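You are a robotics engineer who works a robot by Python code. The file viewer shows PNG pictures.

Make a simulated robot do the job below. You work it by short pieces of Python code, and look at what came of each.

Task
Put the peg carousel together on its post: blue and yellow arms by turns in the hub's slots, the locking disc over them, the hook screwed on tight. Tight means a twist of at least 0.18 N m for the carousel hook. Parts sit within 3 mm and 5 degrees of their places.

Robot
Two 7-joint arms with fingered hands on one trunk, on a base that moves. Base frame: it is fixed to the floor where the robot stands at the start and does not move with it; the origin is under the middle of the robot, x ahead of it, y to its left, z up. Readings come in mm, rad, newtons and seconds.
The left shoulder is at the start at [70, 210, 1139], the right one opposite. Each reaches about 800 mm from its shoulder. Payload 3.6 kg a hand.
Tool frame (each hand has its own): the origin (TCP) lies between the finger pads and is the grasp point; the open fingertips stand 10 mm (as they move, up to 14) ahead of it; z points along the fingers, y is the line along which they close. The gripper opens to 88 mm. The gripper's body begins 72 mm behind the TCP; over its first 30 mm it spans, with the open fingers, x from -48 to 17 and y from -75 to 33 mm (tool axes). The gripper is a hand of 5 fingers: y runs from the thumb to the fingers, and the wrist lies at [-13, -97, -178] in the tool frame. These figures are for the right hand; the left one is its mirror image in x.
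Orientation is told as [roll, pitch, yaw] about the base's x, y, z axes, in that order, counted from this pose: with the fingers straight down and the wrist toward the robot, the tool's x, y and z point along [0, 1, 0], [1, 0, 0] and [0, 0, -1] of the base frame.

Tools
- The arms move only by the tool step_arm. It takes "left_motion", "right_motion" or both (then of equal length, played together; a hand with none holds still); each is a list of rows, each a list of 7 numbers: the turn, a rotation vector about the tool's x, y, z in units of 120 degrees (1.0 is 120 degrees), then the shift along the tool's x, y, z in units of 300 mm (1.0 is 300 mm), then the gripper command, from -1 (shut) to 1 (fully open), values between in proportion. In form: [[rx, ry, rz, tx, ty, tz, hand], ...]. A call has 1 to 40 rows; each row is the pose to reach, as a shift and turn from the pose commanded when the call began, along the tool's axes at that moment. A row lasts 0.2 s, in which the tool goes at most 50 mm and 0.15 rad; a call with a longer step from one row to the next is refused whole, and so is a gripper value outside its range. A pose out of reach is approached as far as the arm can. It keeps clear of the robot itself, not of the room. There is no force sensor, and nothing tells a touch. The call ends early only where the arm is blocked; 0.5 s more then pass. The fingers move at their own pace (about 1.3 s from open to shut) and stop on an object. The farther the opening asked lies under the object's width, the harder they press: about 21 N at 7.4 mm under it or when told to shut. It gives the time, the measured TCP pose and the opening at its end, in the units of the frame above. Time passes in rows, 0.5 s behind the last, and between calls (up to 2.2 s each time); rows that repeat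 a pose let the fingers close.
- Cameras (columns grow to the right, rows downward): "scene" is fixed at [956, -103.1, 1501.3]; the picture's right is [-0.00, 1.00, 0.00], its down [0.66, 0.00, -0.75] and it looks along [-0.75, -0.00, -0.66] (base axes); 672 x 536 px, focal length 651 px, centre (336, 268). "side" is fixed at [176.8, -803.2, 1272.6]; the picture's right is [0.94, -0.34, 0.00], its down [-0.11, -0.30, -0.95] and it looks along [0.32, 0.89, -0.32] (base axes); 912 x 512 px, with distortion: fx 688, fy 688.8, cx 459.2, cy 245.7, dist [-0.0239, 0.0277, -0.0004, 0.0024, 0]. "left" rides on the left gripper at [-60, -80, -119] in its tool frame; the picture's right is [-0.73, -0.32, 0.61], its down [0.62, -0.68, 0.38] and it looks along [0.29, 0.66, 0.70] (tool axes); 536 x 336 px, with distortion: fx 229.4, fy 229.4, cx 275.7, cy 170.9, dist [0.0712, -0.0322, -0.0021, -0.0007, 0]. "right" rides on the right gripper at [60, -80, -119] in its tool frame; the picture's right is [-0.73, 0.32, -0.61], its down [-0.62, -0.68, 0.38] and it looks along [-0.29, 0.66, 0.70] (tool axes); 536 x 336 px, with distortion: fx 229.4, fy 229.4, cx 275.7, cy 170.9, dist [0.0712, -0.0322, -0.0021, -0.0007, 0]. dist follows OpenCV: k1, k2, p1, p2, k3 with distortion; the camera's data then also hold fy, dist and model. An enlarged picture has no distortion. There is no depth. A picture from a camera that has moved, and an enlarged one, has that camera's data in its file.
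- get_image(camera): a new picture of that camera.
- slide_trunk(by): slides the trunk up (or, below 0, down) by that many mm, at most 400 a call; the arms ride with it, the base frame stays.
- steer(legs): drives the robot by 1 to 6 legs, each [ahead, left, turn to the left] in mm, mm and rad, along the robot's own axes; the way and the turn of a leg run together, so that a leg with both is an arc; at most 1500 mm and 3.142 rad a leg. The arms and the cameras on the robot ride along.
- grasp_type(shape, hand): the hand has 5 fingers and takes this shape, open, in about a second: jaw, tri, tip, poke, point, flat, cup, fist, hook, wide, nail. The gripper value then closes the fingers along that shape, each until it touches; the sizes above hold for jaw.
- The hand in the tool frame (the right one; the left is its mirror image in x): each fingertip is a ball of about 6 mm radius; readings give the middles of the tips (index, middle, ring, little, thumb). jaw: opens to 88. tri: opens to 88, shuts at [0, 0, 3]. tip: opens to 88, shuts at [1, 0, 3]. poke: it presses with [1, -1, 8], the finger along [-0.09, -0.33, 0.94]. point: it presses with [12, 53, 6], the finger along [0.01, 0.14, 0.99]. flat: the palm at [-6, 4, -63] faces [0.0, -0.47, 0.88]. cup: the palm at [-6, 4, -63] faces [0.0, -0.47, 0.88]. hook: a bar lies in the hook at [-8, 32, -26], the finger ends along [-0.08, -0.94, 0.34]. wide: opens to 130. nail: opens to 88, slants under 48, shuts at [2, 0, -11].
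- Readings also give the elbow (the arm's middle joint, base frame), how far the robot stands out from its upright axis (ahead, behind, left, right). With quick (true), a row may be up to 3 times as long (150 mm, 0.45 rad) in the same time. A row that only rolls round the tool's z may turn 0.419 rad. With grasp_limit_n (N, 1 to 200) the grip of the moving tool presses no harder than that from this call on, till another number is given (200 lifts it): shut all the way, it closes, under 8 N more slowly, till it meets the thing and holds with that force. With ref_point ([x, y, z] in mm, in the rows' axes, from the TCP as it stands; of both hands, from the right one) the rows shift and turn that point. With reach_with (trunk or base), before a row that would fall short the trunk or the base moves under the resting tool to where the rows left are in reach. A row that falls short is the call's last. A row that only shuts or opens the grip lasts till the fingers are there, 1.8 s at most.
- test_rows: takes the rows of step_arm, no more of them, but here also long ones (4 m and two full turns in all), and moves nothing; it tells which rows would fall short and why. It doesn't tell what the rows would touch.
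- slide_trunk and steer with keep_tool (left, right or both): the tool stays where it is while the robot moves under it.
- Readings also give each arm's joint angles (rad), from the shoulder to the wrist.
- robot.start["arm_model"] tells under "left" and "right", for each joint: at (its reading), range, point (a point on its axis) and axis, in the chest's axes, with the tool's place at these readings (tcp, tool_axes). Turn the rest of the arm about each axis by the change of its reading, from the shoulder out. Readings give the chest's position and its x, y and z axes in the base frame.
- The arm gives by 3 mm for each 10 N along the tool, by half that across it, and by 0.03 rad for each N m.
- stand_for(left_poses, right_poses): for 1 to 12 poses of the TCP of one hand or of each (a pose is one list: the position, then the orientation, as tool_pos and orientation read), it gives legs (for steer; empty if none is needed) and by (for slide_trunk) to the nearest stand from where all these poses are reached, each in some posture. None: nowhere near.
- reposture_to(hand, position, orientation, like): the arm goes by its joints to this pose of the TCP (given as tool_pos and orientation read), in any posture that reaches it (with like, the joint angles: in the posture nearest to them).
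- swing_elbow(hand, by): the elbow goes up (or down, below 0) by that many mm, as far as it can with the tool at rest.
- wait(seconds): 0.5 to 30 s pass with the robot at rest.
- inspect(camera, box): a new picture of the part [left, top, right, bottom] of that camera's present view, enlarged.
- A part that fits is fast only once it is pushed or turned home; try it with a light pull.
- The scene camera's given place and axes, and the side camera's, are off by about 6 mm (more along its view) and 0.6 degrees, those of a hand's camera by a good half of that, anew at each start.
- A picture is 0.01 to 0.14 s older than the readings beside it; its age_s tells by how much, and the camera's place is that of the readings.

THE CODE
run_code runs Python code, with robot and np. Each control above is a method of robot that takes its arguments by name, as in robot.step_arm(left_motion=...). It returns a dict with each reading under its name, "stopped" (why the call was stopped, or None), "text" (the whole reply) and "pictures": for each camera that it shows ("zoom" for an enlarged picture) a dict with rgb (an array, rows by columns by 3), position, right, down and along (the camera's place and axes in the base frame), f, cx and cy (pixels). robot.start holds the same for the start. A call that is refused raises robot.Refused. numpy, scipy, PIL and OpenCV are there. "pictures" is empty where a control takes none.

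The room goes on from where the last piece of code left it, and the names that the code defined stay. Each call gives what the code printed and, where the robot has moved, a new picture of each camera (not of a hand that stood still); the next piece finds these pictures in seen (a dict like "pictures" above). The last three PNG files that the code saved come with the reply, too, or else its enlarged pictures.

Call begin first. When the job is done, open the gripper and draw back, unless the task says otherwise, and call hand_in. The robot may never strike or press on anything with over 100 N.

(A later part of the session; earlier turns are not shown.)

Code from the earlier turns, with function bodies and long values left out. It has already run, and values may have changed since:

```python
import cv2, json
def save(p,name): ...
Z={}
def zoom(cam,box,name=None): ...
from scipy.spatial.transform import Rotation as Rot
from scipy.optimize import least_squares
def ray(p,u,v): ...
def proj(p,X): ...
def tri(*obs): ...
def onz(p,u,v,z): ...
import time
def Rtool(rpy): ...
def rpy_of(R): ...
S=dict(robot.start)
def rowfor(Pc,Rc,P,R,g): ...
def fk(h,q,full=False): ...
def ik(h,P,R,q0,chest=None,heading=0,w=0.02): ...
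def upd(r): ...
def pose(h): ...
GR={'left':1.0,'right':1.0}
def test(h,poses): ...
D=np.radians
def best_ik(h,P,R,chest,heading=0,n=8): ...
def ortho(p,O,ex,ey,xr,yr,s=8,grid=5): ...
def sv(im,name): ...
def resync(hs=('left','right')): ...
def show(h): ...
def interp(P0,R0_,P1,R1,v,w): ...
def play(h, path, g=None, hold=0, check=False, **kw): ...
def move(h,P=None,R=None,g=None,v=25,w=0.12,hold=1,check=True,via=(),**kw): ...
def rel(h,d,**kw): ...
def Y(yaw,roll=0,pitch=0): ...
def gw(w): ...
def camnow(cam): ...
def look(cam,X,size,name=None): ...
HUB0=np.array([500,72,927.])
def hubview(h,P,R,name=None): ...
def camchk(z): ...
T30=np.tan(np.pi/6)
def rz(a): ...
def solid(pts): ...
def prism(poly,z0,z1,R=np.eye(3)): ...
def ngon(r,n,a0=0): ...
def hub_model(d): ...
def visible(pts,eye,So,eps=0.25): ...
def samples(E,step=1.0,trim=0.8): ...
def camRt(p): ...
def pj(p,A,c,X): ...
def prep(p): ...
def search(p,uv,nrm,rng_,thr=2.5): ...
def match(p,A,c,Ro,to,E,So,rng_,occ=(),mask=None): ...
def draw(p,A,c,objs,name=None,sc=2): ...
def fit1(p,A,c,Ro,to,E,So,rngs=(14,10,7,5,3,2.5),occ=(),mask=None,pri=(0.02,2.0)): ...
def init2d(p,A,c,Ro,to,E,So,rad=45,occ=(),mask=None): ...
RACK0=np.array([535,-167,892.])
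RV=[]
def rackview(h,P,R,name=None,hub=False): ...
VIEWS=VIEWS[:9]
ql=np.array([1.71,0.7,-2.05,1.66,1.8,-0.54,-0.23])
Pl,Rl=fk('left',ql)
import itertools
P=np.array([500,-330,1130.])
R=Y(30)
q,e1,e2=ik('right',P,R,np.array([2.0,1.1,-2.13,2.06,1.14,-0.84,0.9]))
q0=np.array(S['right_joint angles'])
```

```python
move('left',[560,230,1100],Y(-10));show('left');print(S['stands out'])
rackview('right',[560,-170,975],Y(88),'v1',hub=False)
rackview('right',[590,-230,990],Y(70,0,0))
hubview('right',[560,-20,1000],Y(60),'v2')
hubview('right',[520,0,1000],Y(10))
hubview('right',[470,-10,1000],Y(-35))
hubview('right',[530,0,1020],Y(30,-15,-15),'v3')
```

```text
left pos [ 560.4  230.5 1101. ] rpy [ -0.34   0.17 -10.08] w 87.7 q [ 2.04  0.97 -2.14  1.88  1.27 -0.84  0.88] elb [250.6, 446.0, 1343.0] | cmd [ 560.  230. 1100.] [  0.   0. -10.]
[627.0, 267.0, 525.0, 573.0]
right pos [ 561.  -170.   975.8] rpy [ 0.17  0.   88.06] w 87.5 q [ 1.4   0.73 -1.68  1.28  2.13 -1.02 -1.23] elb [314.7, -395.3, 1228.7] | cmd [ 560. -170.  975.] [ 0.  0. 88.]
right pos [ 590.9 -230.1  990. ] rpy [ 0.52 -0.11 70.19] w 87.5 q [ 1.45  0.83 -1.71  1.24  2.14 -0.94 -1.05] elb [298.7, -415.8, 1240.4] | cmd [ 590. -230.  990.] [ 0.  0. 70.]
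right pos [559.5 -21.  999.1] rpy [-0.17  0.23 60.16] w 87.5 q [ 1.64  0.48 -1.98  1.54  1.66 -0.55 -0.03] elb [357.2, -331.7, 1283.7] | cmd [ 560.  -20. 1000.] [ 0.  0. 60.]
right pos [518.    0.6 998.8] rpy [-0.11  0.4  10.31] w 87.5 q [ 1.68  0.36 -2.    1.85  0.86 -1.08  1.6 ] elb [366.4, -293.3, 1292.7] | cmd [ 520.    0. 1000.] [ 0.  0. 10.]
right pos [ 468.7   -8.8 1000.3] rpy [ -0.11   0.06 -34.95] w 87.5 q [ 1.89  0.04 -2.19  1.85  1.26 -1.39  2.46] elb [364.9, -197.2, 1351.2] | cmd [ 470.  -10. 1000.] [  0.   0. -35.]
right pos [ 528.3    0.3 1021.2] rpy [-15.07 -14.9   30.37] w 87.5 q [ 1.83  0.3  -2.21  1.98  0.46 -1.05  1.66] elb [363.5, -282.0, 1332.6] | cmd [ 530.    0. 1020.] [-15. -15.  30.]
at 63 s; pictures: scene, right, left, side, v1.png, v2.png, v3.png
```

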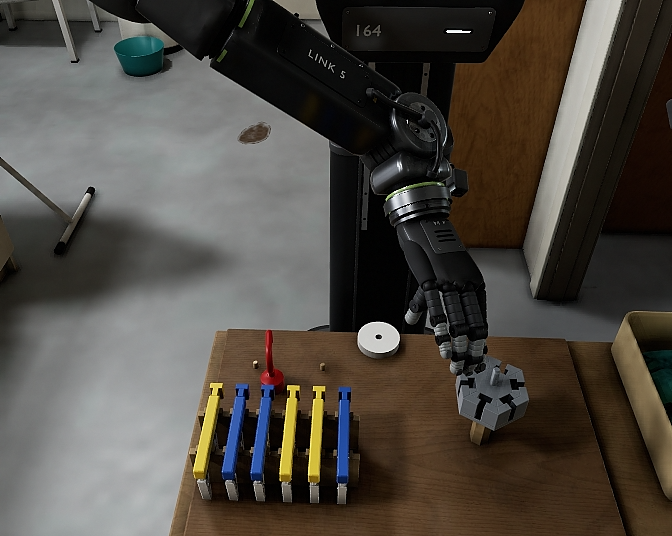

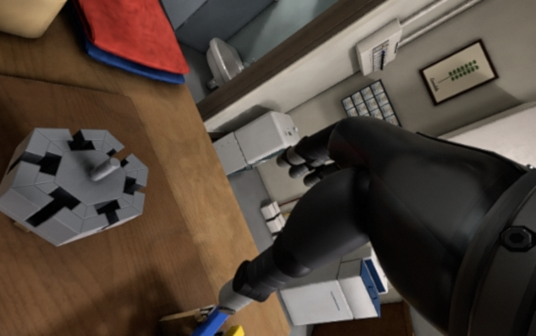

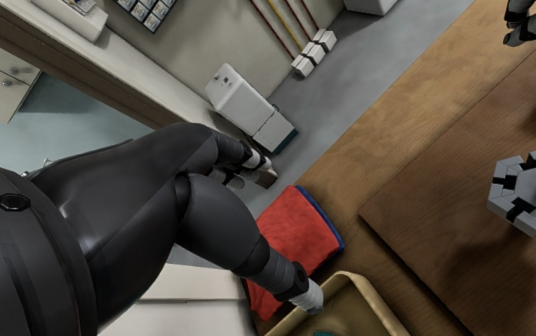

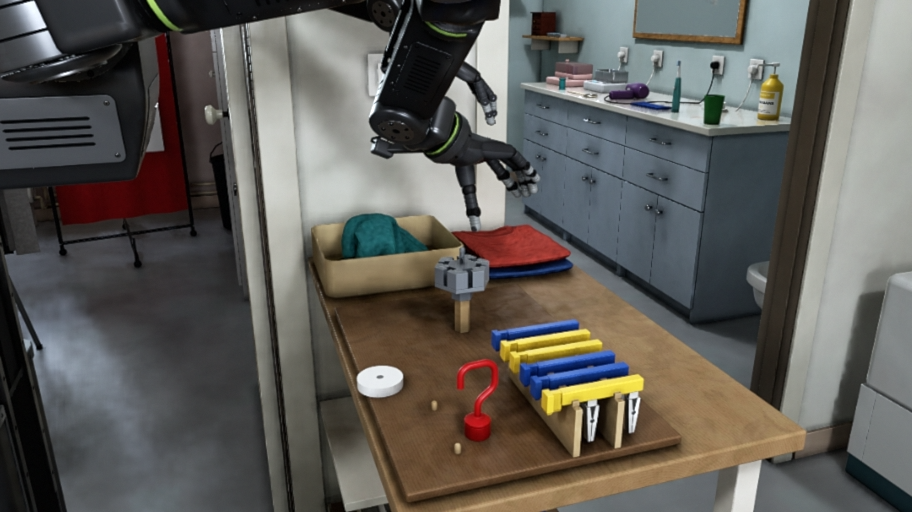

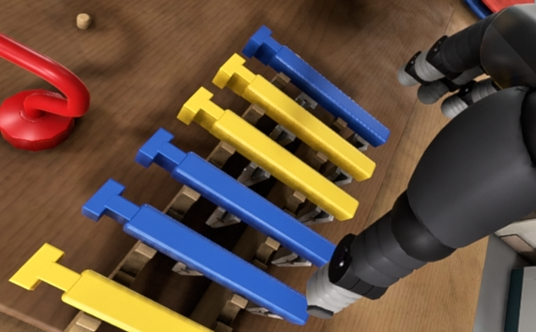

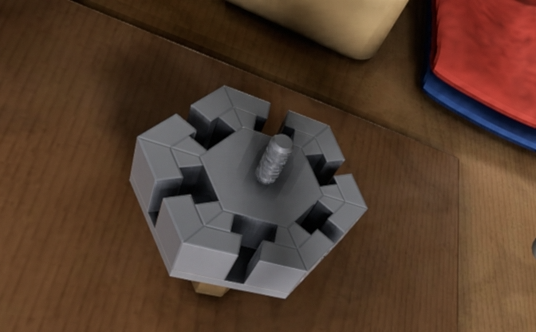

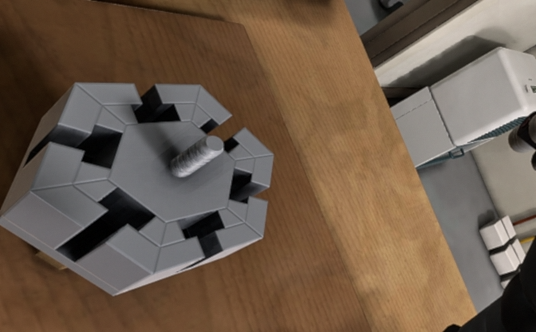

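```python
HD=np.array([19.5,27.3,35.7,7.4,3.5,23.3,29.7]);HE,HS=hub_model(HD)
for z in VIEWS:
    A,c=camRt(z)
    t0=z['hub'][1] if 'hub' in z else init2d(z,A,c,rz(D(28)),np.array([503,72,923.]),HE,HS)
    Ro,to,q=fit1(z,A,c,rz(D(28)),t0,HE,HS,rngs=(8,6,4,3,2.5));z['hub']=(Ro,to)
    z['m']=match(z,A,c,Ro,to,HE,HS,2.5)
    print(z['cam'],to,Rot.from_matrix(Ro).as_euler('xyz',degrees=True),q)
def hubE(d):
    a0,a1,a2,w1,w2,H,H2=d;E=[]
    e=[((a0,-w1,0),(a0,w1,0))]
    for s in(1,-1):
        e+=[((a0,s*w1,0),(a1,s*w1,0)),((a1,s*w1,0),(a1,s*w2,0)),((a1,s*w2,0),(a2,s*w2,0)),((a2,s*w2,0),(a2,s*a2*T30,0)),((a2,s*w2,0),(a2,s*w2,-H))]
    e+=[((a2,a2*T30,0),(a2,a2*T30,-H2)),((a2,-a2*T30,-H2),(a2,a2*T30,-H2)),((a2,-w2,-H),(a2,w2,-H))]
    e=np.array(e,float);return np.concatenate([e@RZ6[k].T for k in range(6)])
RZ6=[rz(k*np.pi/3) for k in range(6)]
CAMS=['left','right','scene','side']
def corr(p,x):
    A,c=camRt(p);return Rot.from_rotvec(x[3:6]).as_matrix()@A,c+A.T@x[:3]
def rob(r,s): return np.sign(r)*s*np.sqrt(np.log1p((r/s)**2))
hv=[z for z in VIEWS if z['cam'] in('left','right')]
def fb(x):
    d=x[:7];hp=x[7:13];E=hubE(d);R=Rot.from_euler('xyz',hp[3:]).as_matrix();out=[];k=0
    for z in VIEWS:
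        ci=CAMS.index(z['cam']);cx=x[13+6*ci:19+6*ci].copy()
        if ci<2: v=x[37+6*k:43+6*k];cx+=v;k+=1;out.append(v/np.array([.6,.6,.6,.0015,.0015,.0015]))
        A,c=corr(z,cx);m=z['m'];X=E[m['idx'],0]*(1-m['ts'][:,None])+E[m['idx'],1]*m['ts'][:,None]
        out.append(rob(((pj(z,A,c,X@R.T+hp[:3])-m['uv'])*m['n']).sum(1),.6)/1.2)
    for ci in range(4): out.append(x[13+6*ci:19+6*ci]/(np.array([2,2,2,.004,.004,.004]) if ci<2 else np.array([4,4,7,.007,.007,.007])))
    out.append(hp[3:5]/0.005)
    return np.concatenate(out)
x0=np.r_[HD,503,72,923,0,0,D(28),np.zeros(24+6*len(hv))]
xs=np.r_[np.ones(7),np.tile([1,1,1,.005,.005,.005],5+len(hv))]
t=time.time();s=least_squares(fb,x0,x_scale=xs,max_nfev=40);x=s.x;print(time.time()-t)
sd_=np.sqrt(np.diag(np.linalg.inv(s.jac.T@s.jac)))
print('dims',x[:7],sd_[:7]);print('hub',x[7:10],np.degrees(x[10:13]),sd_[7:10])
for i in range(4): print(CAMS[i],x[13+6*i:16+6*i],x[16+6*i:19+6*i]*1000,sd_[13+6*i:16+6*i])
print(x[37:].reshape(-1,6)*[1,1,1,1000,1000,1000])
```

```text
left [503.21  73.23 922.44] [-0.05  0.49 28.02] (789, 792, 0.17, 0.95)
left [500.65  72.39 922.68] [ 0.31  0.68 28.07] (804, 805, 0.18, 0.97)
left [504.79  73.2  922.47] [ 0.78 -0.3  28.02] (807, 808, 0.19, 0.95)
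left [505.74  72.8  922.19] [ 0.78 -0.47 28.04] (814, 815, 0.17, 0.95)
left [502.9   73.24 923.03] [ 0.57  0.26 28.32] (796, 797, 0.22, 0.98)
left [501.04  72.76 921.52] [-0.    0.63 28.09] (888, 888, 0.2, 0.91)
left [501.84  70.46 922.14] [-0.37  0.62 28.05] (801, 806, 0.18, 0.92)
scene [502.4   70.52 928.2 ] [-0.46  0.3  28.2 ] (821, 823, 0.17, 0.94)
side [494.24  67.04 932.36] [ 0.11 -0.22 28.22] (790, 799, 0.32, 0.82)
right [500.36  69.24 923.55] [-0.06  0.04 28.1 ] (842, 844, 0.31, 0.87)
right [501.59  73.27 922.85] [-0.06  0.2  27.99] (847, 848, 0.26, 0.95)
right [504.09  75.   922.97] [ 0.23  0.12 28.  ] (817, 818, 0.26, 0.95)
right [500.31  72.65 921.36] [ 0.12  0.13 28.  ] (841, 856, 0.33, 0.88)
10.86785101890564
dims [19.6  27.44 36.03  7.41  3.45 23.95 29.91] [0.09 0.12 0.16 0.04 0.02 0.13 0.14]
hub [504.    71.05 921.2 ] [-0.02 -0.03 28.09] [0.3  0.3  1.24]
left [ 1.64 -0.52 -1.  ] [-6.98  5.76  3.57] [0.68 0.53 0.81]
right [2.5  0.93 1.97] [-1.4  -0.76  0.58] [0.76 0.61 0.79]
scene [-6.77  4.47 -1.55] [ 2.2  -6.96  5.25] [1.43 1.33 2.82]
side [5.02 3.42 1.74] [ 4.67 -2.82 -1.31] [1.94 1.62 4.1 ]
[[ 0.21  0.09 -1.01  1.26 -0.63 -0.27]
 [-0.31 -0.4   1.25 -0.95  1.42  0.01]
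 [ 0.17  0.37  0.02  0.13 -0.1   1.01]
 [ 0.   -0.06 -0.19 -0.31  0.65  0.43]
 [ 0.05  0.34  0.52 -0.23  0.18 -0.46]
 [ 0.27 -0.68 -0.74 -0.85 -0.91  0.06]
 [-0.25  0.28  0.06 -0.03  0.19 -0.27]
 [-0.36 -0.38  0.57  0.45  0.13 -0.76]
 [-0.08  0.11 -0.38 -0.31  0.53 -0.05]
 [ 0.35  0.34  0.1  -0.35 -0.3   0.37]
 [ 0.31  0.01 -0.11  0.02 -0.46  0.52]]
at 63 s; pictures: none, as the robot has not moved
```

```python
CAL={c:x[13+6*i:19+6*i].copy() for i,c in enumerate(CAMS)}
HD=np.array([19.6,27.4,36.0,7.4,3.42,23.95,29.9]);HE,HS=hub_model(HD)
HUBt=x[7:10].copy();HUBR=rz(x[12])
def cp(p,cam=None):
    A,c=corr(p,CAL[cam or p['cam']]);q=dict(p);q.update(position=c,right=A[0],down=A[1],along=A[2]);return q
move('right',[500,-300,1100],Y(30),via=[([520,-60,1060],Y(30))])
X1,e=tri((cp(Z['c_arms'],'scene'),136,192),(cp(Z['s_arms'],'side'),381,272));print(X1,e)
X2,e=tri((cp(Z['c_arms'],'scene'),463,202),(cp(Z['s_arms'],'side'),211,73));print(X2,e)
p=look('side',X1+[10,0,-10],50);a=D(-1.9);ex=np.array([np.cos(a),np.sin(a),0]);ey=np.array([-np.sin(a),np.cos(a),0])
sv(ortho(cp(p),X1-7*ey,ex,[0,0,1],(-15,35),(-30,10),s=18,grid=1),'o1')
p=look('scene',X2+[50,0,0],110)
sv(ortho(cp(p),X2,ex,ey,(-10,120),(-15,45),s=9),'o2')
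sv(ortho(cp(RV[2]),X1+(X2-X1)*2/5-3.5*ex,ey,[0,0,1],(-25,25),(-30,10),s=14),'o3')
```

```text
[ 483.65 -243.02  890.64] [0.12, 0.12]
[488.43 -93.62 890.59] [0.21, 0.21]
at 66 s; pictures: scene, right, side, o1.png, o2.png, o3.png
```

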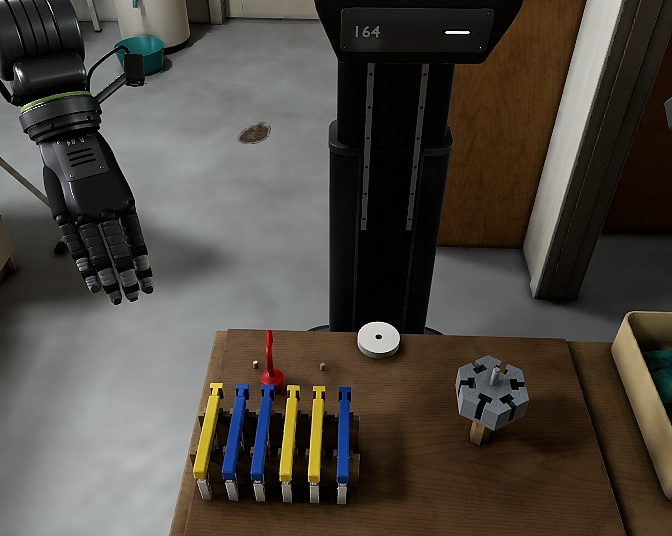

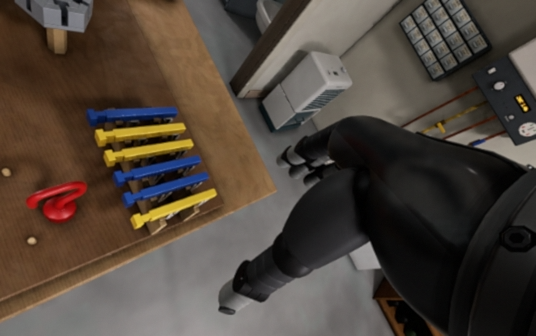

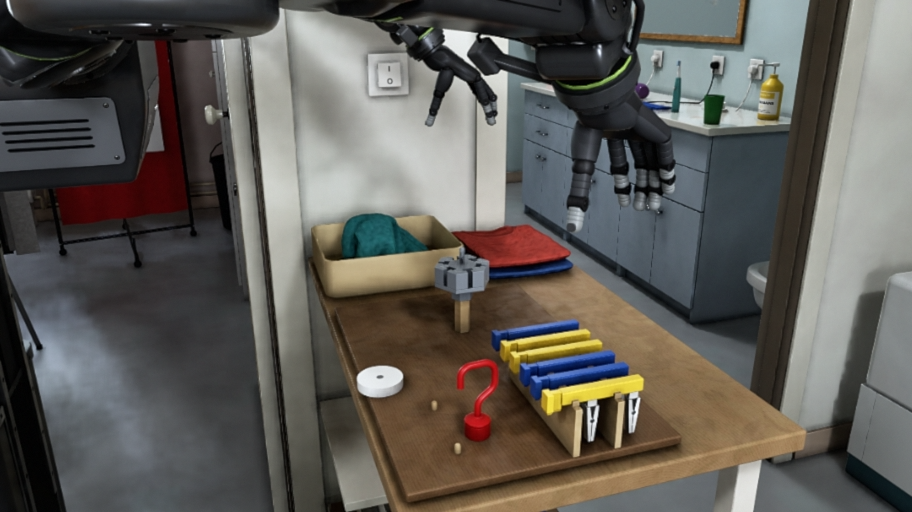

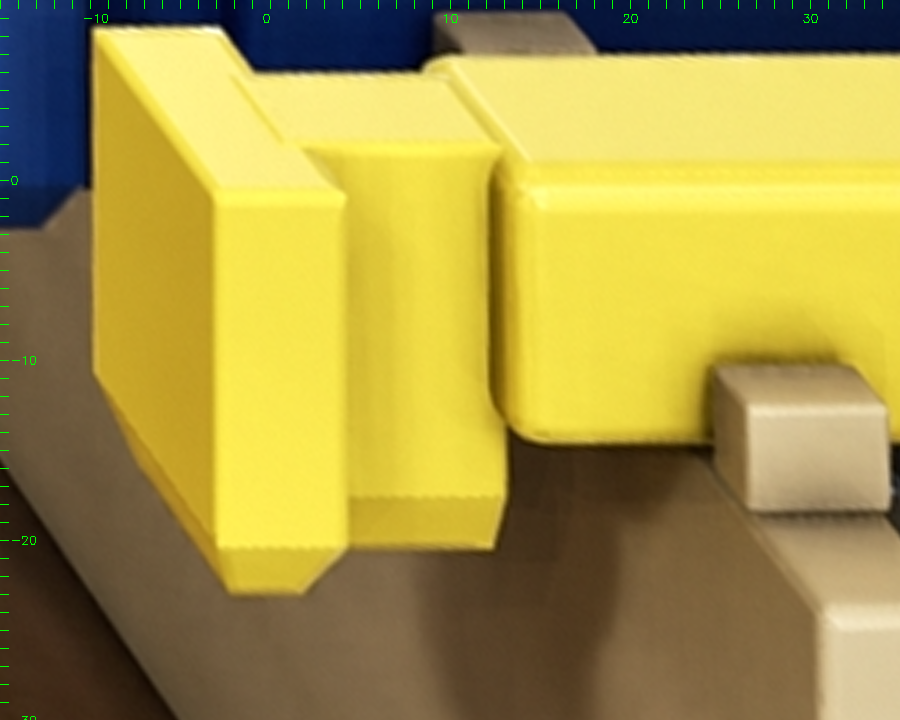

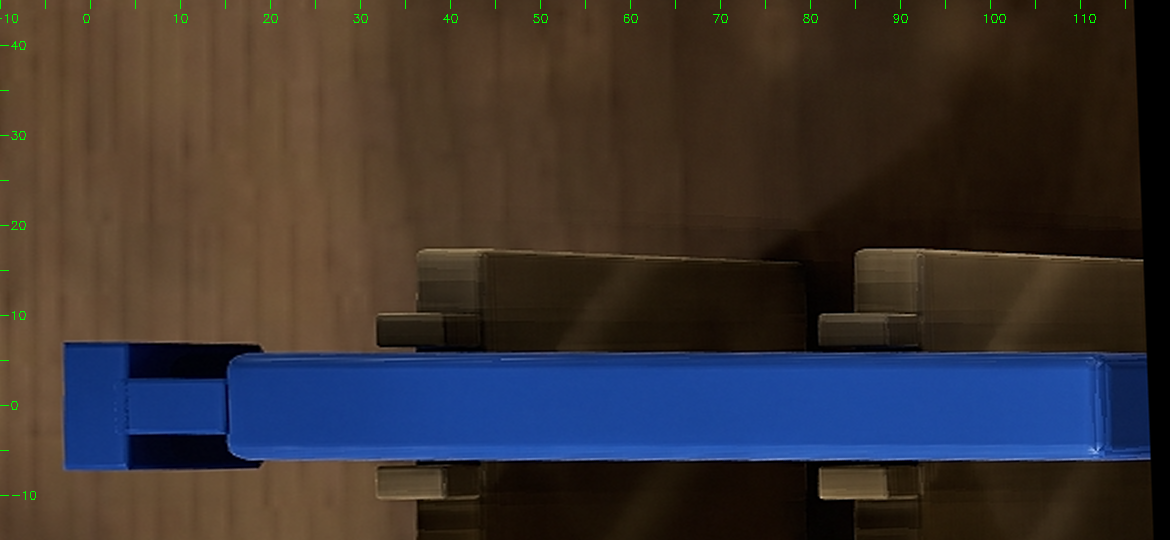

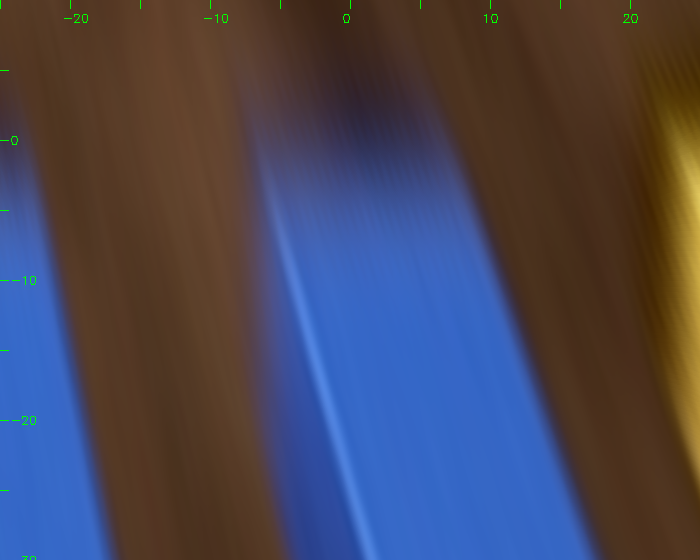

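```python
AD=dict(x1=14.5,x2=112.5,hb=15.0,r=1.5)
def box(x0,x1,y0,y1,z0,z1): return solid([(x,y,z) for x in(x0,x1) for y in(y0,y1) for z in(z0,z1)])
def arm_static():
    E=[];x1=AD['x1']
    E+=[((-3.5,-7,0),(-3.5,7,0))]
    for s in(1,-1):
        E+=[((-3.5,7*s,0),(3.5,7*s,0)),((3.5,7*s,0),(3.5,3*s,0)),((3.5,3*s,0),(x1,3*s,0)),((-3.5,7*s,0),(-3.5,7*s,-20)),((3.5,7*s,0),(3.5,7*s,-20)),
            ((-3.5,7*s,-20),(3.5,7*s,-20)),((-2,5.5*s,-23.5),(2,5.5*s,-23.5)),((3.5,3*s,-20),(x1,3*s,-20)),((3.5,1.5*s,-23.5),(x1,1.5*s,-23.5))]
    E+=[((-3.5,-7,-20),(-3.5,7,-20)),((-2,-5.5,-23.5),(-2,5.5,-23.5))]
    So=[solid([(x,y,z) for x in(-3.5,3.5) for y in(-7,7) for z in(0,-20)]+[(x,y,-23.5) for x in(-2,2) for y in(-5.5,5.5)]),
        solid([(x,y,z) for x in(3,x1) for y in(-3,3) for z in(0,-20)]+[(x,y,-23.5) for x in(3,x1) for y in(-1.5,1.5)]),
        solid([(x,y*s,z) for x in(x1,AD['x2']-.5) for s in(1,-1) for y,z in((5,0),(6,-1),(6,1-AD['hb']),(5,-AD['hb']))])]
    return np.array(E,float),So
AE,AS=arm_static()
def armE(eye):
    r=AD['r'];E=list(AE)
    for sy in(1,-1):
        for sz,z in((1,-r),(-1,r-AD['hb'])):
            c=np.array([sy*(6-r),z]);d=eye[1:]-c;d/=np.linalg.norm(d)
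            for n in(np.array([-d[1],d[0]]),np.array([d[1],-d[0]])):
                if n[0]*sy>=0 and n[1]*sz>=0:
                    q=c+r*n;E.append(np.array([[AD['x1']+2,*q],[AD['x2']-2,*q]]))
    for sz,z in((1,-r),(-1,r-AD['hb'])):
        c=np.array([AD['x2']-r,z]);d=eye[[0,2]]-c;d/=np.linalg.norm(d)
        for n in(np.array([-d[1],d[0]]),np.array([d[1],-d[0]])):
            if n[0]>=0 and n[1]*sz>=0:
                q=c+r*n;E.append(np.array([[q[0],-4.5,q[1]],[q[0],4.5,q[1]]]))
    for sy in(1,-1):
        c=np.array([AD['x2']-r,sy*(6-r)]);d=eye[:2]-c;d/=np.linalg.norm(d)
        for n in(np.array([-d[1],d[0]]),np.array([d[1],-d[0]])):
            if n[0]>=0 and n[1]*sy>=0:
                q=c+r*n;E.append(np.array([[*q,-2],[*q,2-AD['hb']]]))
    return np.array(E)
def fitN(views,Ro,to,Ef,So,rngs=(10,7,5,3,2.5,2),occ=(),mask=None,pri=(0.05,5.0),own=None):
    # views: calibrated pictures; own[i]=sigma (mm) of a free shift for that view
    R00,t00=Ro,to;cs=[camRt(p) for p in views];n=len(views);own=own or [0]*n;fr=[i for i in range(n) if own[i]>0];sh=np.zeros((n,3))
    for rg in rngs:
        ms=[match(p,A,c+sh[i],Ro,to,Ef(Ro.T@(c-to)),So,rg,occ,mask) for i,(p,(A,c)) in enumerate(zip(views,cs))]
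        def f(x,raw=False):
            R=Rot.from_rotvec(x[3:6]).as_matrix()@Ro;t=to+x[:3];s2=sh.copy();s2[fr]=x[6:].reshape(-1,3)
            rs=[((pj(p,A,c+s2[i],m['X']@R.T+t)-m['uv'])*m['n']).sum(1) if len(m['X']) else np.zeros(0) for i,(p,(A,c),m) in enumerate(zip(views,cs,ms))]
            if raw: return rs
            return np.concatenate([rob(r,max(rg/4,0.6)) for r in rs]+[(t-t00)*pri[0],Rot.from_matrix(R@R00.T).as_rotvec()*pri[1]]+[s2[i]/own[i] for i in fr])
        s=least_squares(f,np.r_[np.zeros(6),sh[fr].ravel()],x_scale=[1,1,1,.02,.02,.02]+[1]*(3*len(fr)));x=s.x;rs=f(x,True)
        Ro=Rot.from_rotvec(x[3:6]).as_matrix()@Ro;to=to+x[:3];sh[fr]=x[6:].reshape(-1,3)
    q=[(len(r),round(float((np.abs(r)<1).sum()/max(1,m['tot'])),2)) for r,m in zip(rs,ms)]
    sd=np.sqrt(np.diag(np.linalg.inv(s.jac.T@s.jac)))[:6]*[1,1,1,57,57,57]
    return Ro,to,dict(q=q,sh=sh,sd=sd)
def eul(R): return Rot.from_matrix(R).as_euler('xyz',degrees=True)
def drawarm(p,Ro,to,name,extra=(),sc=2,sh=0):
    A,c=camRt(p);c=c+sh;return draw(p,A,c,[(Ro,to,armE(Ro.T@(c-to)),AS)]+list(extra),name,sc)
ARMS=[(rz(D(-1.9)),X1+(X2-X1)*k/5+[0.6,0,0]) for k in range(6)]
RZ=[]
for k in range(6):
    R,t=ARMS[k];cen=t+R@[55,0,-8]
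    vs=[cp(look('scene',cen,110)),cp(look('side',cen,90))];RZ.append(vs)
    occ=[(ARMS[j][0],ARMS[j][1],AS) for j in range(6) if j!=k]
    R,t,q=fitN(vs,R,t,armE,AS,rngs=(6,4,3,2.5,2),occ=occ);ARMS[k]=(R,t);print(k,t,eul(R),q['q'],q['sd'])
drawarm(RZ[0][0],*ARMS[0],'o1');drawarm(RZ[0][1],*ARMS[0],'o2',sc=1.5);drawarm(cp(RV[2]),*ARMS[2],'o3');
```

```text
0 [ 483.99 -243.34  890.26] [-0.8   0.13 -1.93] [(195, 0.74), (247, 0.6)] [0.03 0.04 0.04 0.15 0.04 0.03]
1 [ 484.88 -213.44  890.24] [-0.36  0.16 -1.93] [(193, 0.8), (179, 0.64)] [0.03 0.03 0.04 0.16 0.04 0.03]
2 [ 486.03 -183.47  890.19] [-0.26  0.1  -1.94] [(195, 0.78), (175, 0.79)] [0.03 0.04 0.04 0.16 0.04 0.03]
3 [ 486.75 -153.56  890.01] [ 0.05  0.07 -1.92] [(195, 0.8), (187, 0.74)] [0.03 0.04 0.04 0.16 0.04 0.03]
4 [ 487.73 -123.59  890.  ] [ 0.18  0.07 -1.93] [(201, 0.76), (186, 0.76)] [0.03 0.04 0.05 0.16 0.05 0.03]
5 [488.89 -93.64 890.05] [-0.03  0.15 -1.9 ] [(230, 0.86), (179, 0.88)] [0.03 0.03 0.04 0.16 0.05 0.02]
at 66 s; pictures: o1.png, o2.png, o3.png
```

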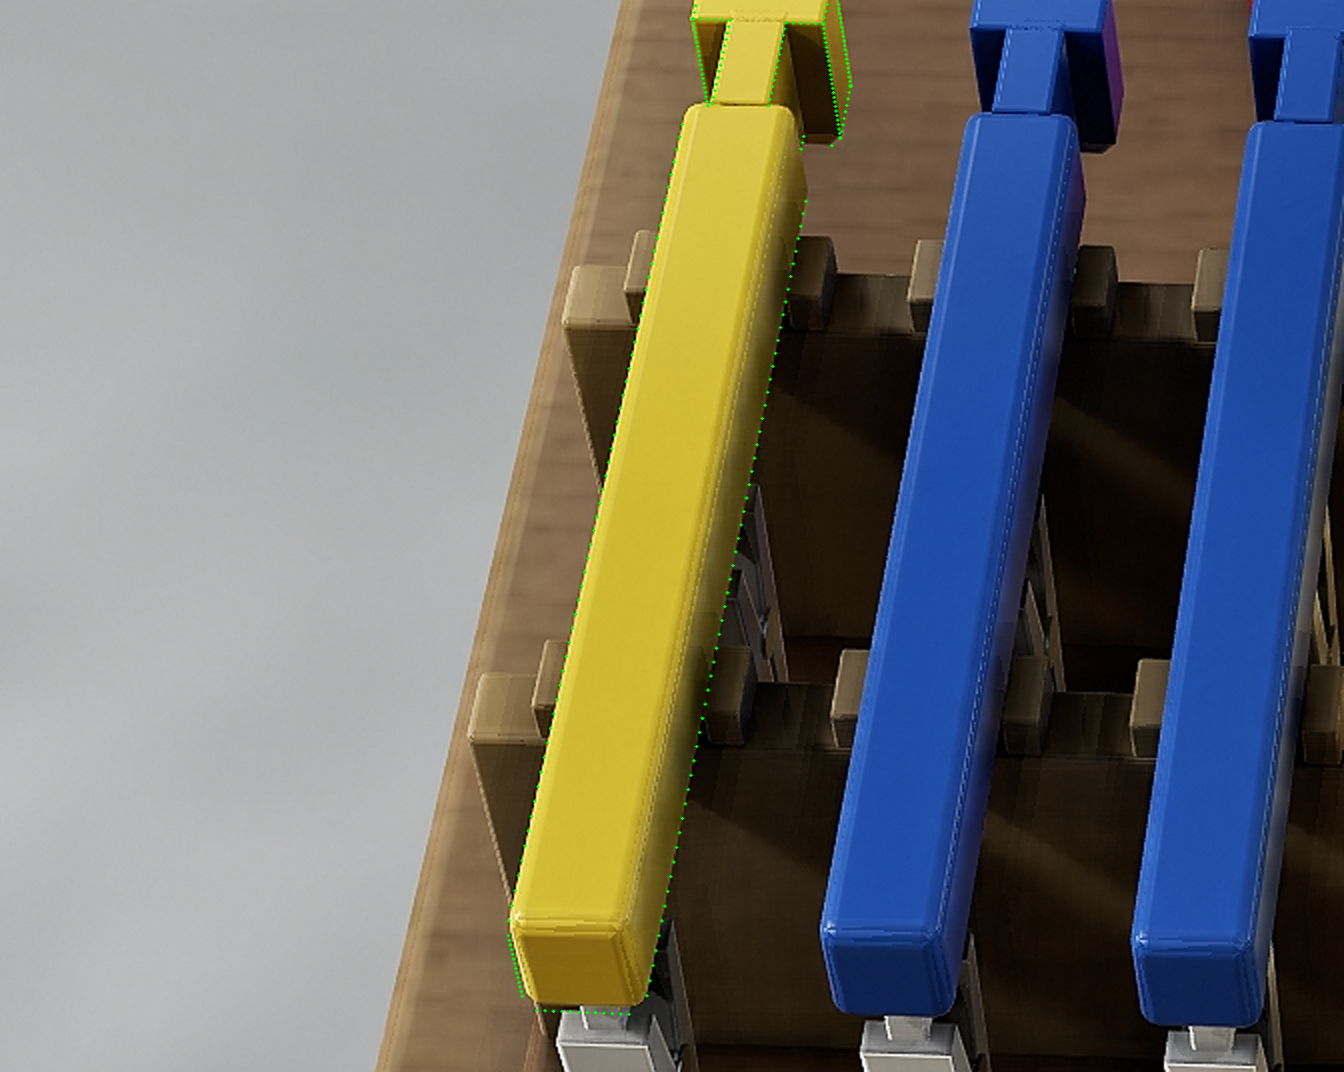

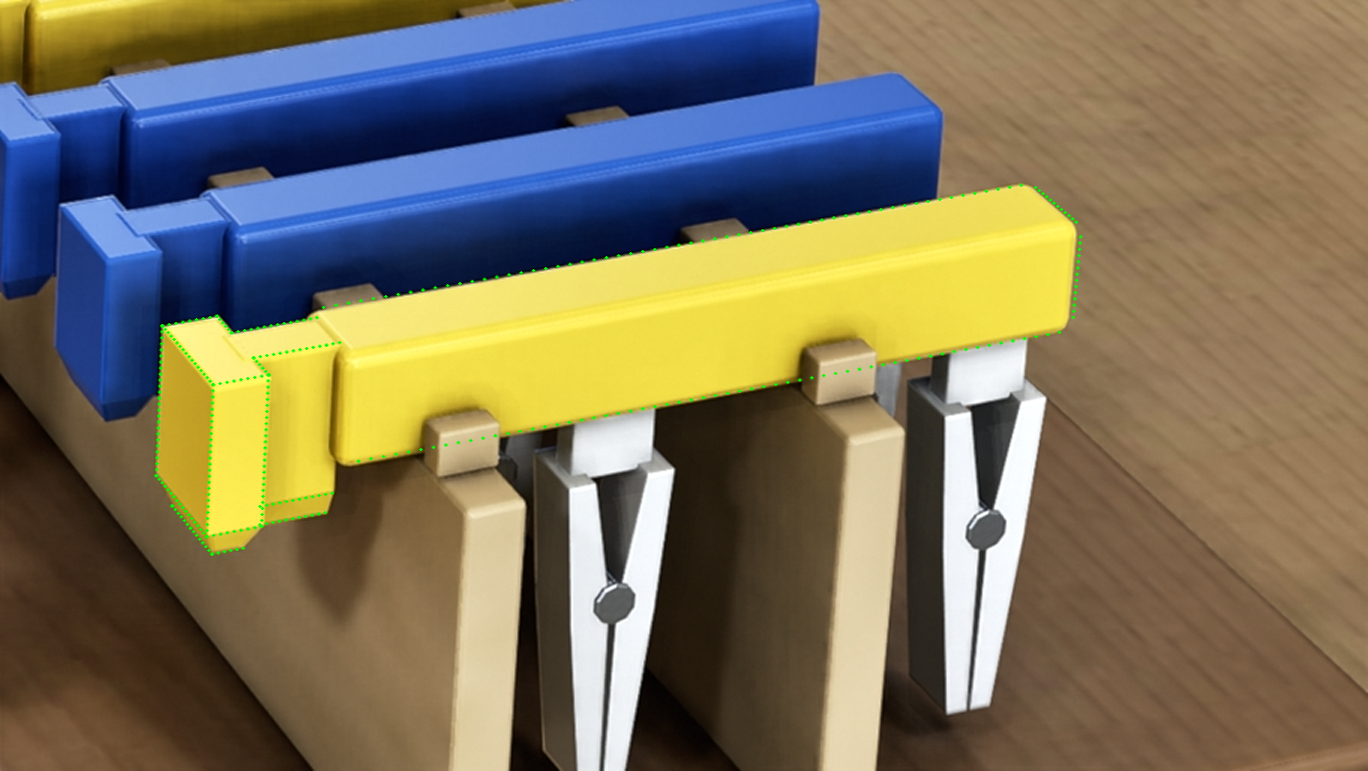

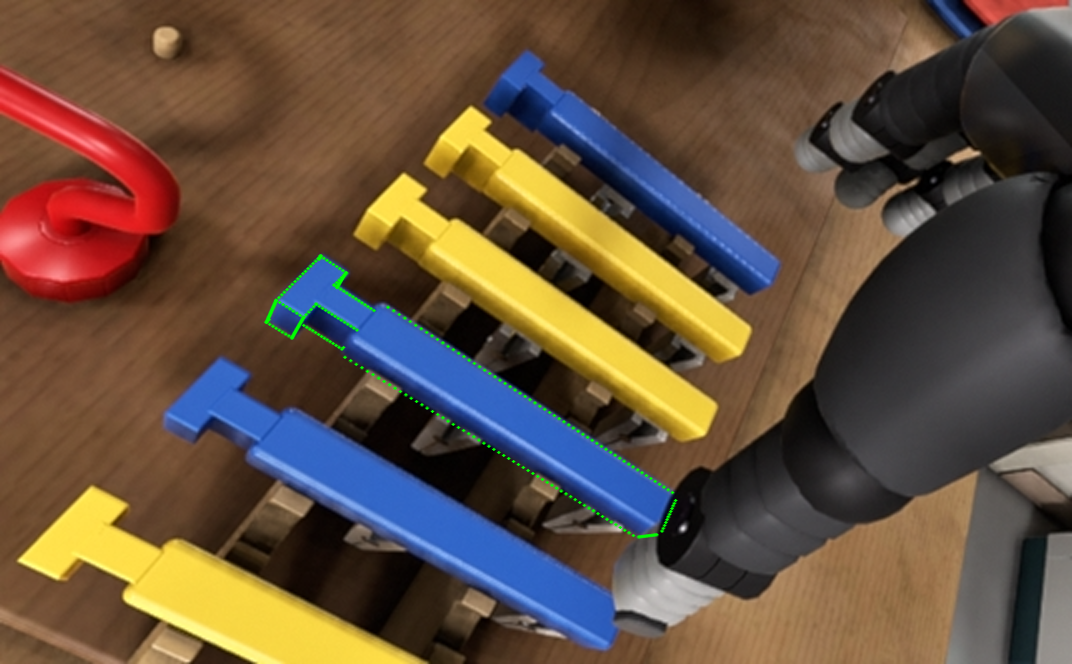

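```python
AD.update(x2=111.9,r=1.8,hb=14.9);AE,AS=arm_static()
move('right',[540,-245,960],Y(88),g=gw(22),hold=6,via=[([540,-245,1020],Y(88))]);show('right');print(S['right_fingertips'])
P,R=pose('right')
p=cp(look('scene',P+[0,0,15],110));sv(ortho(p,P,[0,1,0],[0,0,1],(-45,45),(-20,60),s=8),'o1')
r=upd(robot.grasp_type(shape='tri',hand='right'));GR['right']=1
move('right',None,None,g=gw(22),hold=8);show('right');print(S['right_fingertips'])
p=cp(look('scene',P+[0,0,15],110));sv(ortho(p,P,[0,1,0],[0,0,1],(-45,45),(-20,60),s=8),'o2')
look('right',P+[0,0,0],70,'o3');
```

```text
right pos [ 539.2 -246.1  961.3] rpy [ 0.57 -0.11 88.29] w 21.7 q [ 1.52  0.86 -1.94  1.29  2.37 -0.99 -1.47] elb [288.8, -427.0, 1250.3] | cmd [ 540. -245.  960.] [ 0.  0. 88.]
[[4.7, 17.2, 4.6], [-9.3, 17.1, 2.8], [-23.0, 18.0, -0.2], [-36.0, 18.8, -9.3], [-0.1, -17.8, 1.9]]
right pos [ 539.3 -246.1  961.3] rpy [ 0.57 -0.11 88.29] w 23.4 q [ 1.52  0.86 -1.94  1.29  2.37 -0.99 -1.47] elb [288.8, -427.0, 1250.3] | cmd [ 540. -245.  960.] [ 0.  0. 88.]
[[7.3, 16.3, 3.3], [-7.8, 17.7, 2.6], [-20.7, -5.8, -46.1], [-29.7, -8.1, -52.3], [0.5, -17.5, 1.9]]
at 74 s; pictures: scene, right, side, o1.png, o2.png, o3.png
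```

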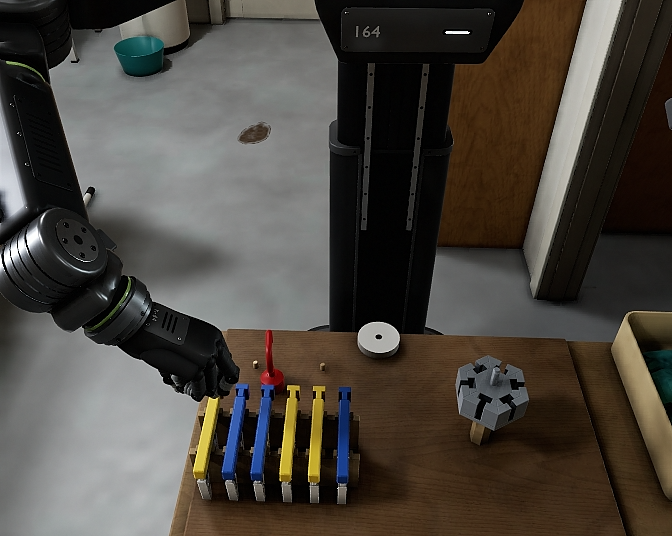

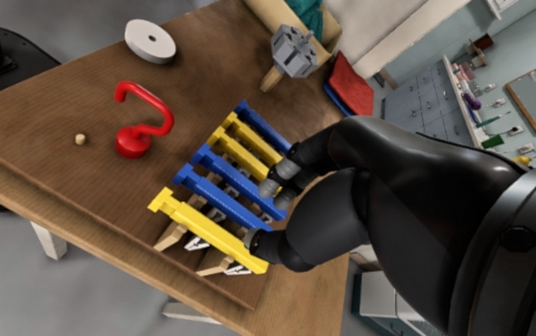

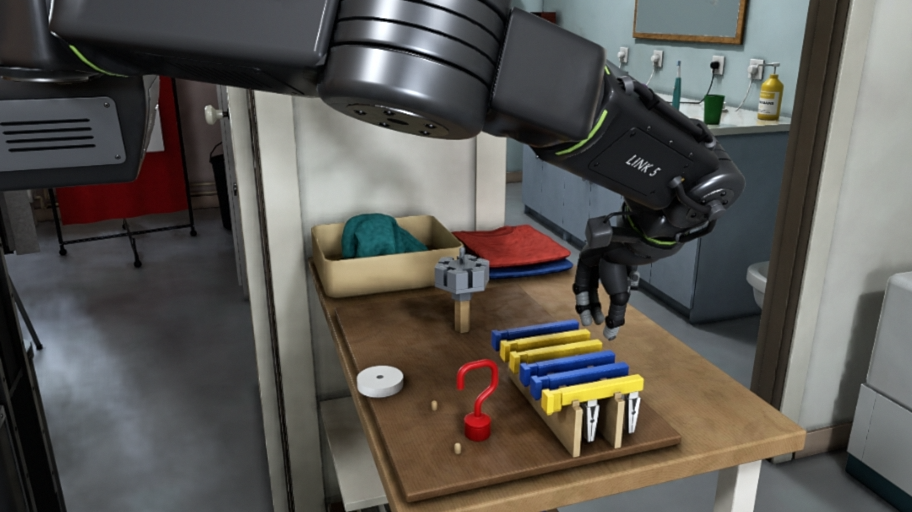

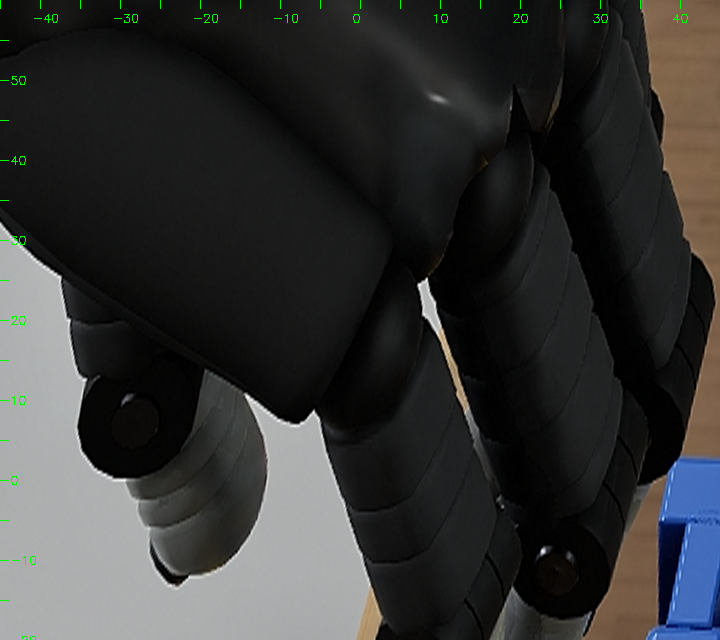

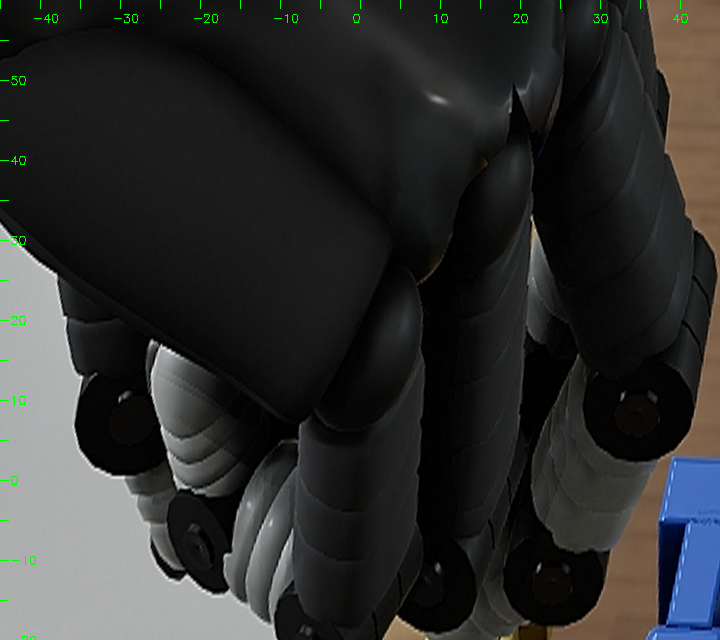

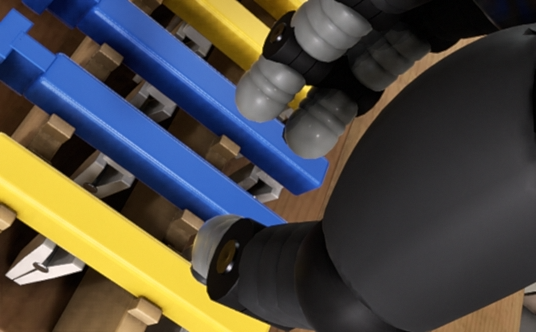

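```python
move('right',[500,-170,1080],Y(-27),via=[([540,-245,1050],Y(60))],g=gw(18),hold=3);show('right');print(S['right_fingertips'])
P,R=pose('right');p=cp(look('side',P+[0,0,15],80))
im=ortho(p,P,R[:,1],-R[:,2],(-45,45),(-20,50),s=10,grid=5)
for tp in S['right_fingertips']:
    X=P+R@np.array(tp);o,d=camRt(p)[1],None;d=X-o;X=o+d*((P-o)@R[:,0])/(d@R[:,0]);l=R.T@(X-P)
    cv2.circle(im,(int((l[1]+45)*10),int((50+l[2])*10)),60,(255,0,0),1)
sv(im,'o1')
p=cp(look('right',P,60));im=cv2.resize(p['rgb'].astype(np.uint8),None,fx=2,fy=2)
for tp in S['right_fingertips']:
    X=P+R@np.array(tp);u=proj(p,X)[0]*2;cv2.circle(im,(int(u[0]),int(u[1])),int(2*6*p['f']/((X-p['position'])@p['along'])),(255,0,0),1)
sv(im,'o2')
```

```text
right pos [ 500.8 -169.2 1081. ] rpy [  0.    -0.11 -26.87] w 17.6 q [ 2.04  0.69 -2.15  2.12  1.1  -1.36  1.96] elb [300.7, -388.6, 1370.8] | cmd [ 500. -170. 1080.] [  0.   0. -27.]
[[7.6, 15.4, 3.4], [-6.8, 15.1, 3.1], [-20.6, -6.3, -46.6], [-30.8, -7.6, -51.9], [0.4, -15.7, 3.2]]
at 78 s; pictures: scene, right, side, o1.png, o2.png
```

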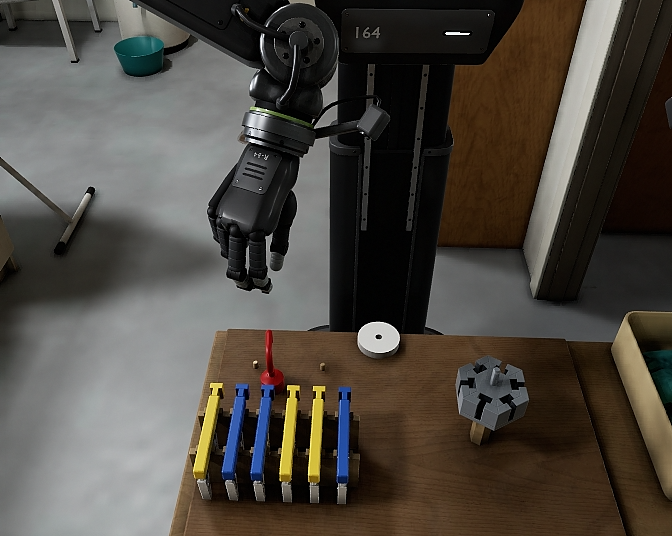

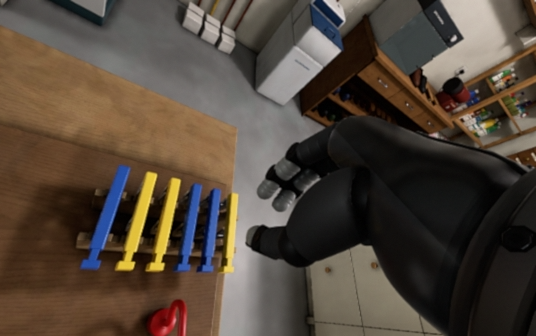

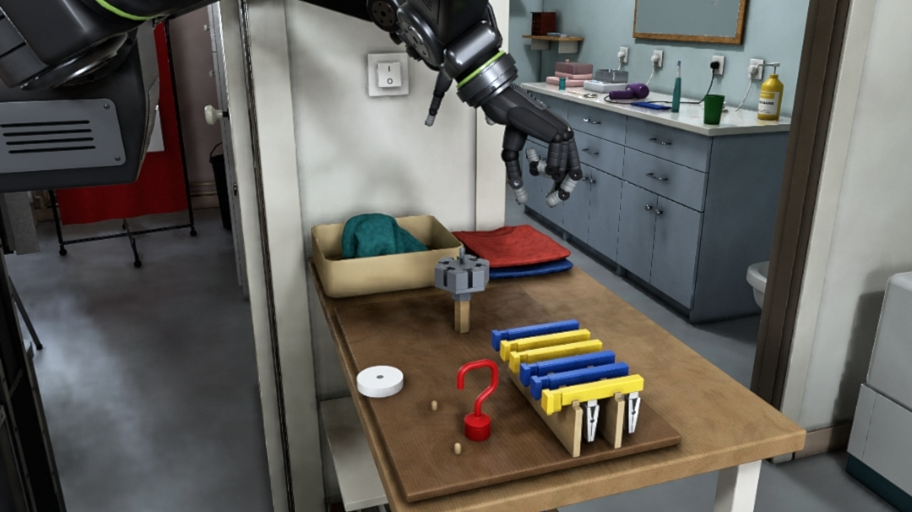

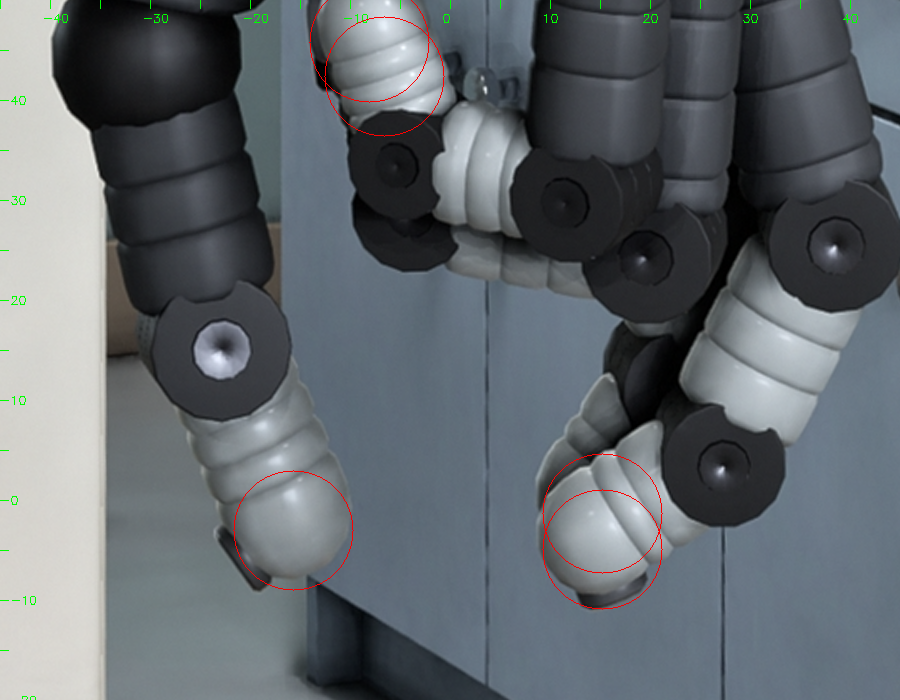

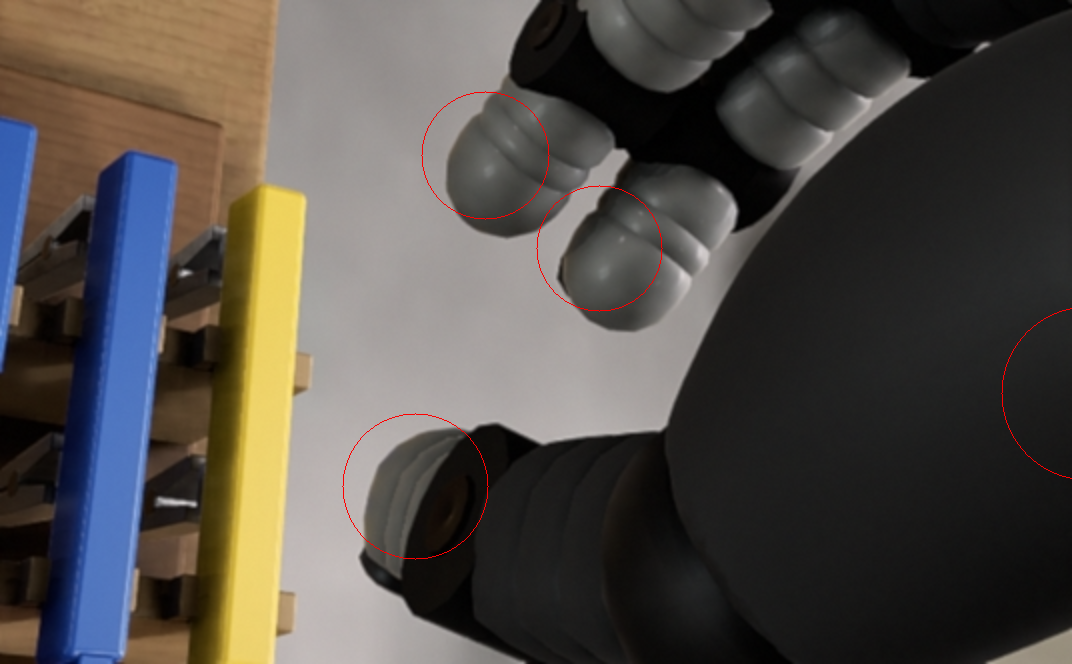

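```python
GX=48.
def grasp_pose(h,k,up=0):
    R,t=ARMS[k];a=eul(R)[2];return t+rz(D(a))@[GX,0,-3+up],Y(a+(90 if h=='right' else -90))
def campose(p,objs,rngs=(12,8,5,3,2.5),mask=None):
    # refine a picture's camera pose from known objects [(R,t,Ef,So)]
    A0,c0=camRt(p);A,c=A0,c0
    for rg in rngs:
        ms=[]
        for i,(R,t,Ef,So) in enumerate(objs):
            m=match(p,A,c,R,t,Ef(R.T@(c-t)),So,rg,occ=[(o[0],o[1],o[3]) for j,o in enumerate(objs) if j!=i]);m['W']=m['X']@R.T+t;ms.append(m)
        W=np.concatenate([m['W'] for m in ms]);uv=np.concatenate([m['uv'] for m in ms]);n=np.concatenate([m['n'] for m in ms])
        def f(x):
            A2=Rot.from_rotvec(x[3:]).as_matrix()@A;c2=c+x[:3]
            return np.r_[rob(((pj(p,A2,c2,W)-uv)*n).sum(1),max(rg/4,.6)),(c2-c0)/2,Rot.from_matrix(A2@A0.T).as_rotvec()/0.004]
        x=least_squares(f,np.zeros(6),x_scale=[1,1,1,.005,.005,.005]).x;A=Rot.from_rotvec(x[3:]).as_matrix()@A;c=c+x[:3]
    r=((pj(p,A,c,W)-uv)*n).sum(1);q=dict(p);q.update(position=c,right=A[0],down=A[1],along=A[2])
    q['info']=(len(r),round(float((np.abs(r)<1).mean()),2),np.round(c-c0,2),np.round(Rot.from_matrix(A0.T@A).as_rotvec()*1000,1));return q
def circles(p,Xs,name,sc=2,r=6,base=None):
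    im=cv2.resize(p['rgb'].astype(np.uint8),None,fx=sc,fy=sc,interpolation=cv2.INTER_CUBIC) if base is None else base
    for X in Xs:
        d=X-p['position'];d/=np.linalg.norm(d);e1=np.cross(d,[0,0,1.]);e1/=np.linalg.norm(e1);e2=np.cross(d,e1)
        a=np.linspace(0,2*np.pi,48)[:,None];u=proj(p,X+r*(np.cos(a)*e1+np.sin(a)*e2))*sc-.5
        cv2.polylines(im,[np.round(u*16).astype(np.int32)],True,(255,0,0),1,cv2.LINE_AA,4)
    if name: sv(im,name)
    return im
def tips(h):
    P,R=pose(h);return [P+R@np.array(S[h+'_fingertips'][i]) for i in(0,1,4)]
P,R=grasp_pose('right',5,22)
move('right',P,R,via=[(P+[0,0,90],R)],g=gw(15),v=20,hold=4);show('right');print(S['right_fingertips'])
INRACK=[0,1,2,3,4,5]
def rackobjs(): return [(ARMS[k][0],ARMS[k][1],armE,AS) for k in INRACK]
ph=campose(cp(look('right',P+[-10,-10,-15],110)),rackobjs());print(ph['info'])
ps=cp(look('side',P,60));pc=cp(look('scene',P,60))
A,c=camRt(ph);circles(ph,tips('right'),'o1',base=draw(ph,A,c,[(R_,t_,Ef(R_.T@(c-t_)),So) for R_,t_,Ef,So in rackobjs()]));circles(ps,tips('right'),'o2',1);circles(pc,tips('right'),'o3',1);
```

```text
right pos [536.  -95.5 910.4] rpy [ 0.29  0.06 88.35] w 15.2 q [ 1.35  0.59 -1.82  1.32  2.11 -0.78 -1.14] elb [329.0, -357.5, 1205.4] | cmd [536.86 -95.23 909.05] [ 0.   0.  88.1]
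[[7.5, 13.1, 2.3], [-6.7, 12.9, 3.4], [-20.6, -6.3, -46.6], [-30.8, -7.6, -51.9], [-0.1, -13.8, 2.1]]
(562, 0.78, array([-0.69,  2.13, -0.81]), array([0.6, 1.8, 1.2]))
at 84 s; pictures: scene, right, side, o1.png, o2.png, o3.png
```

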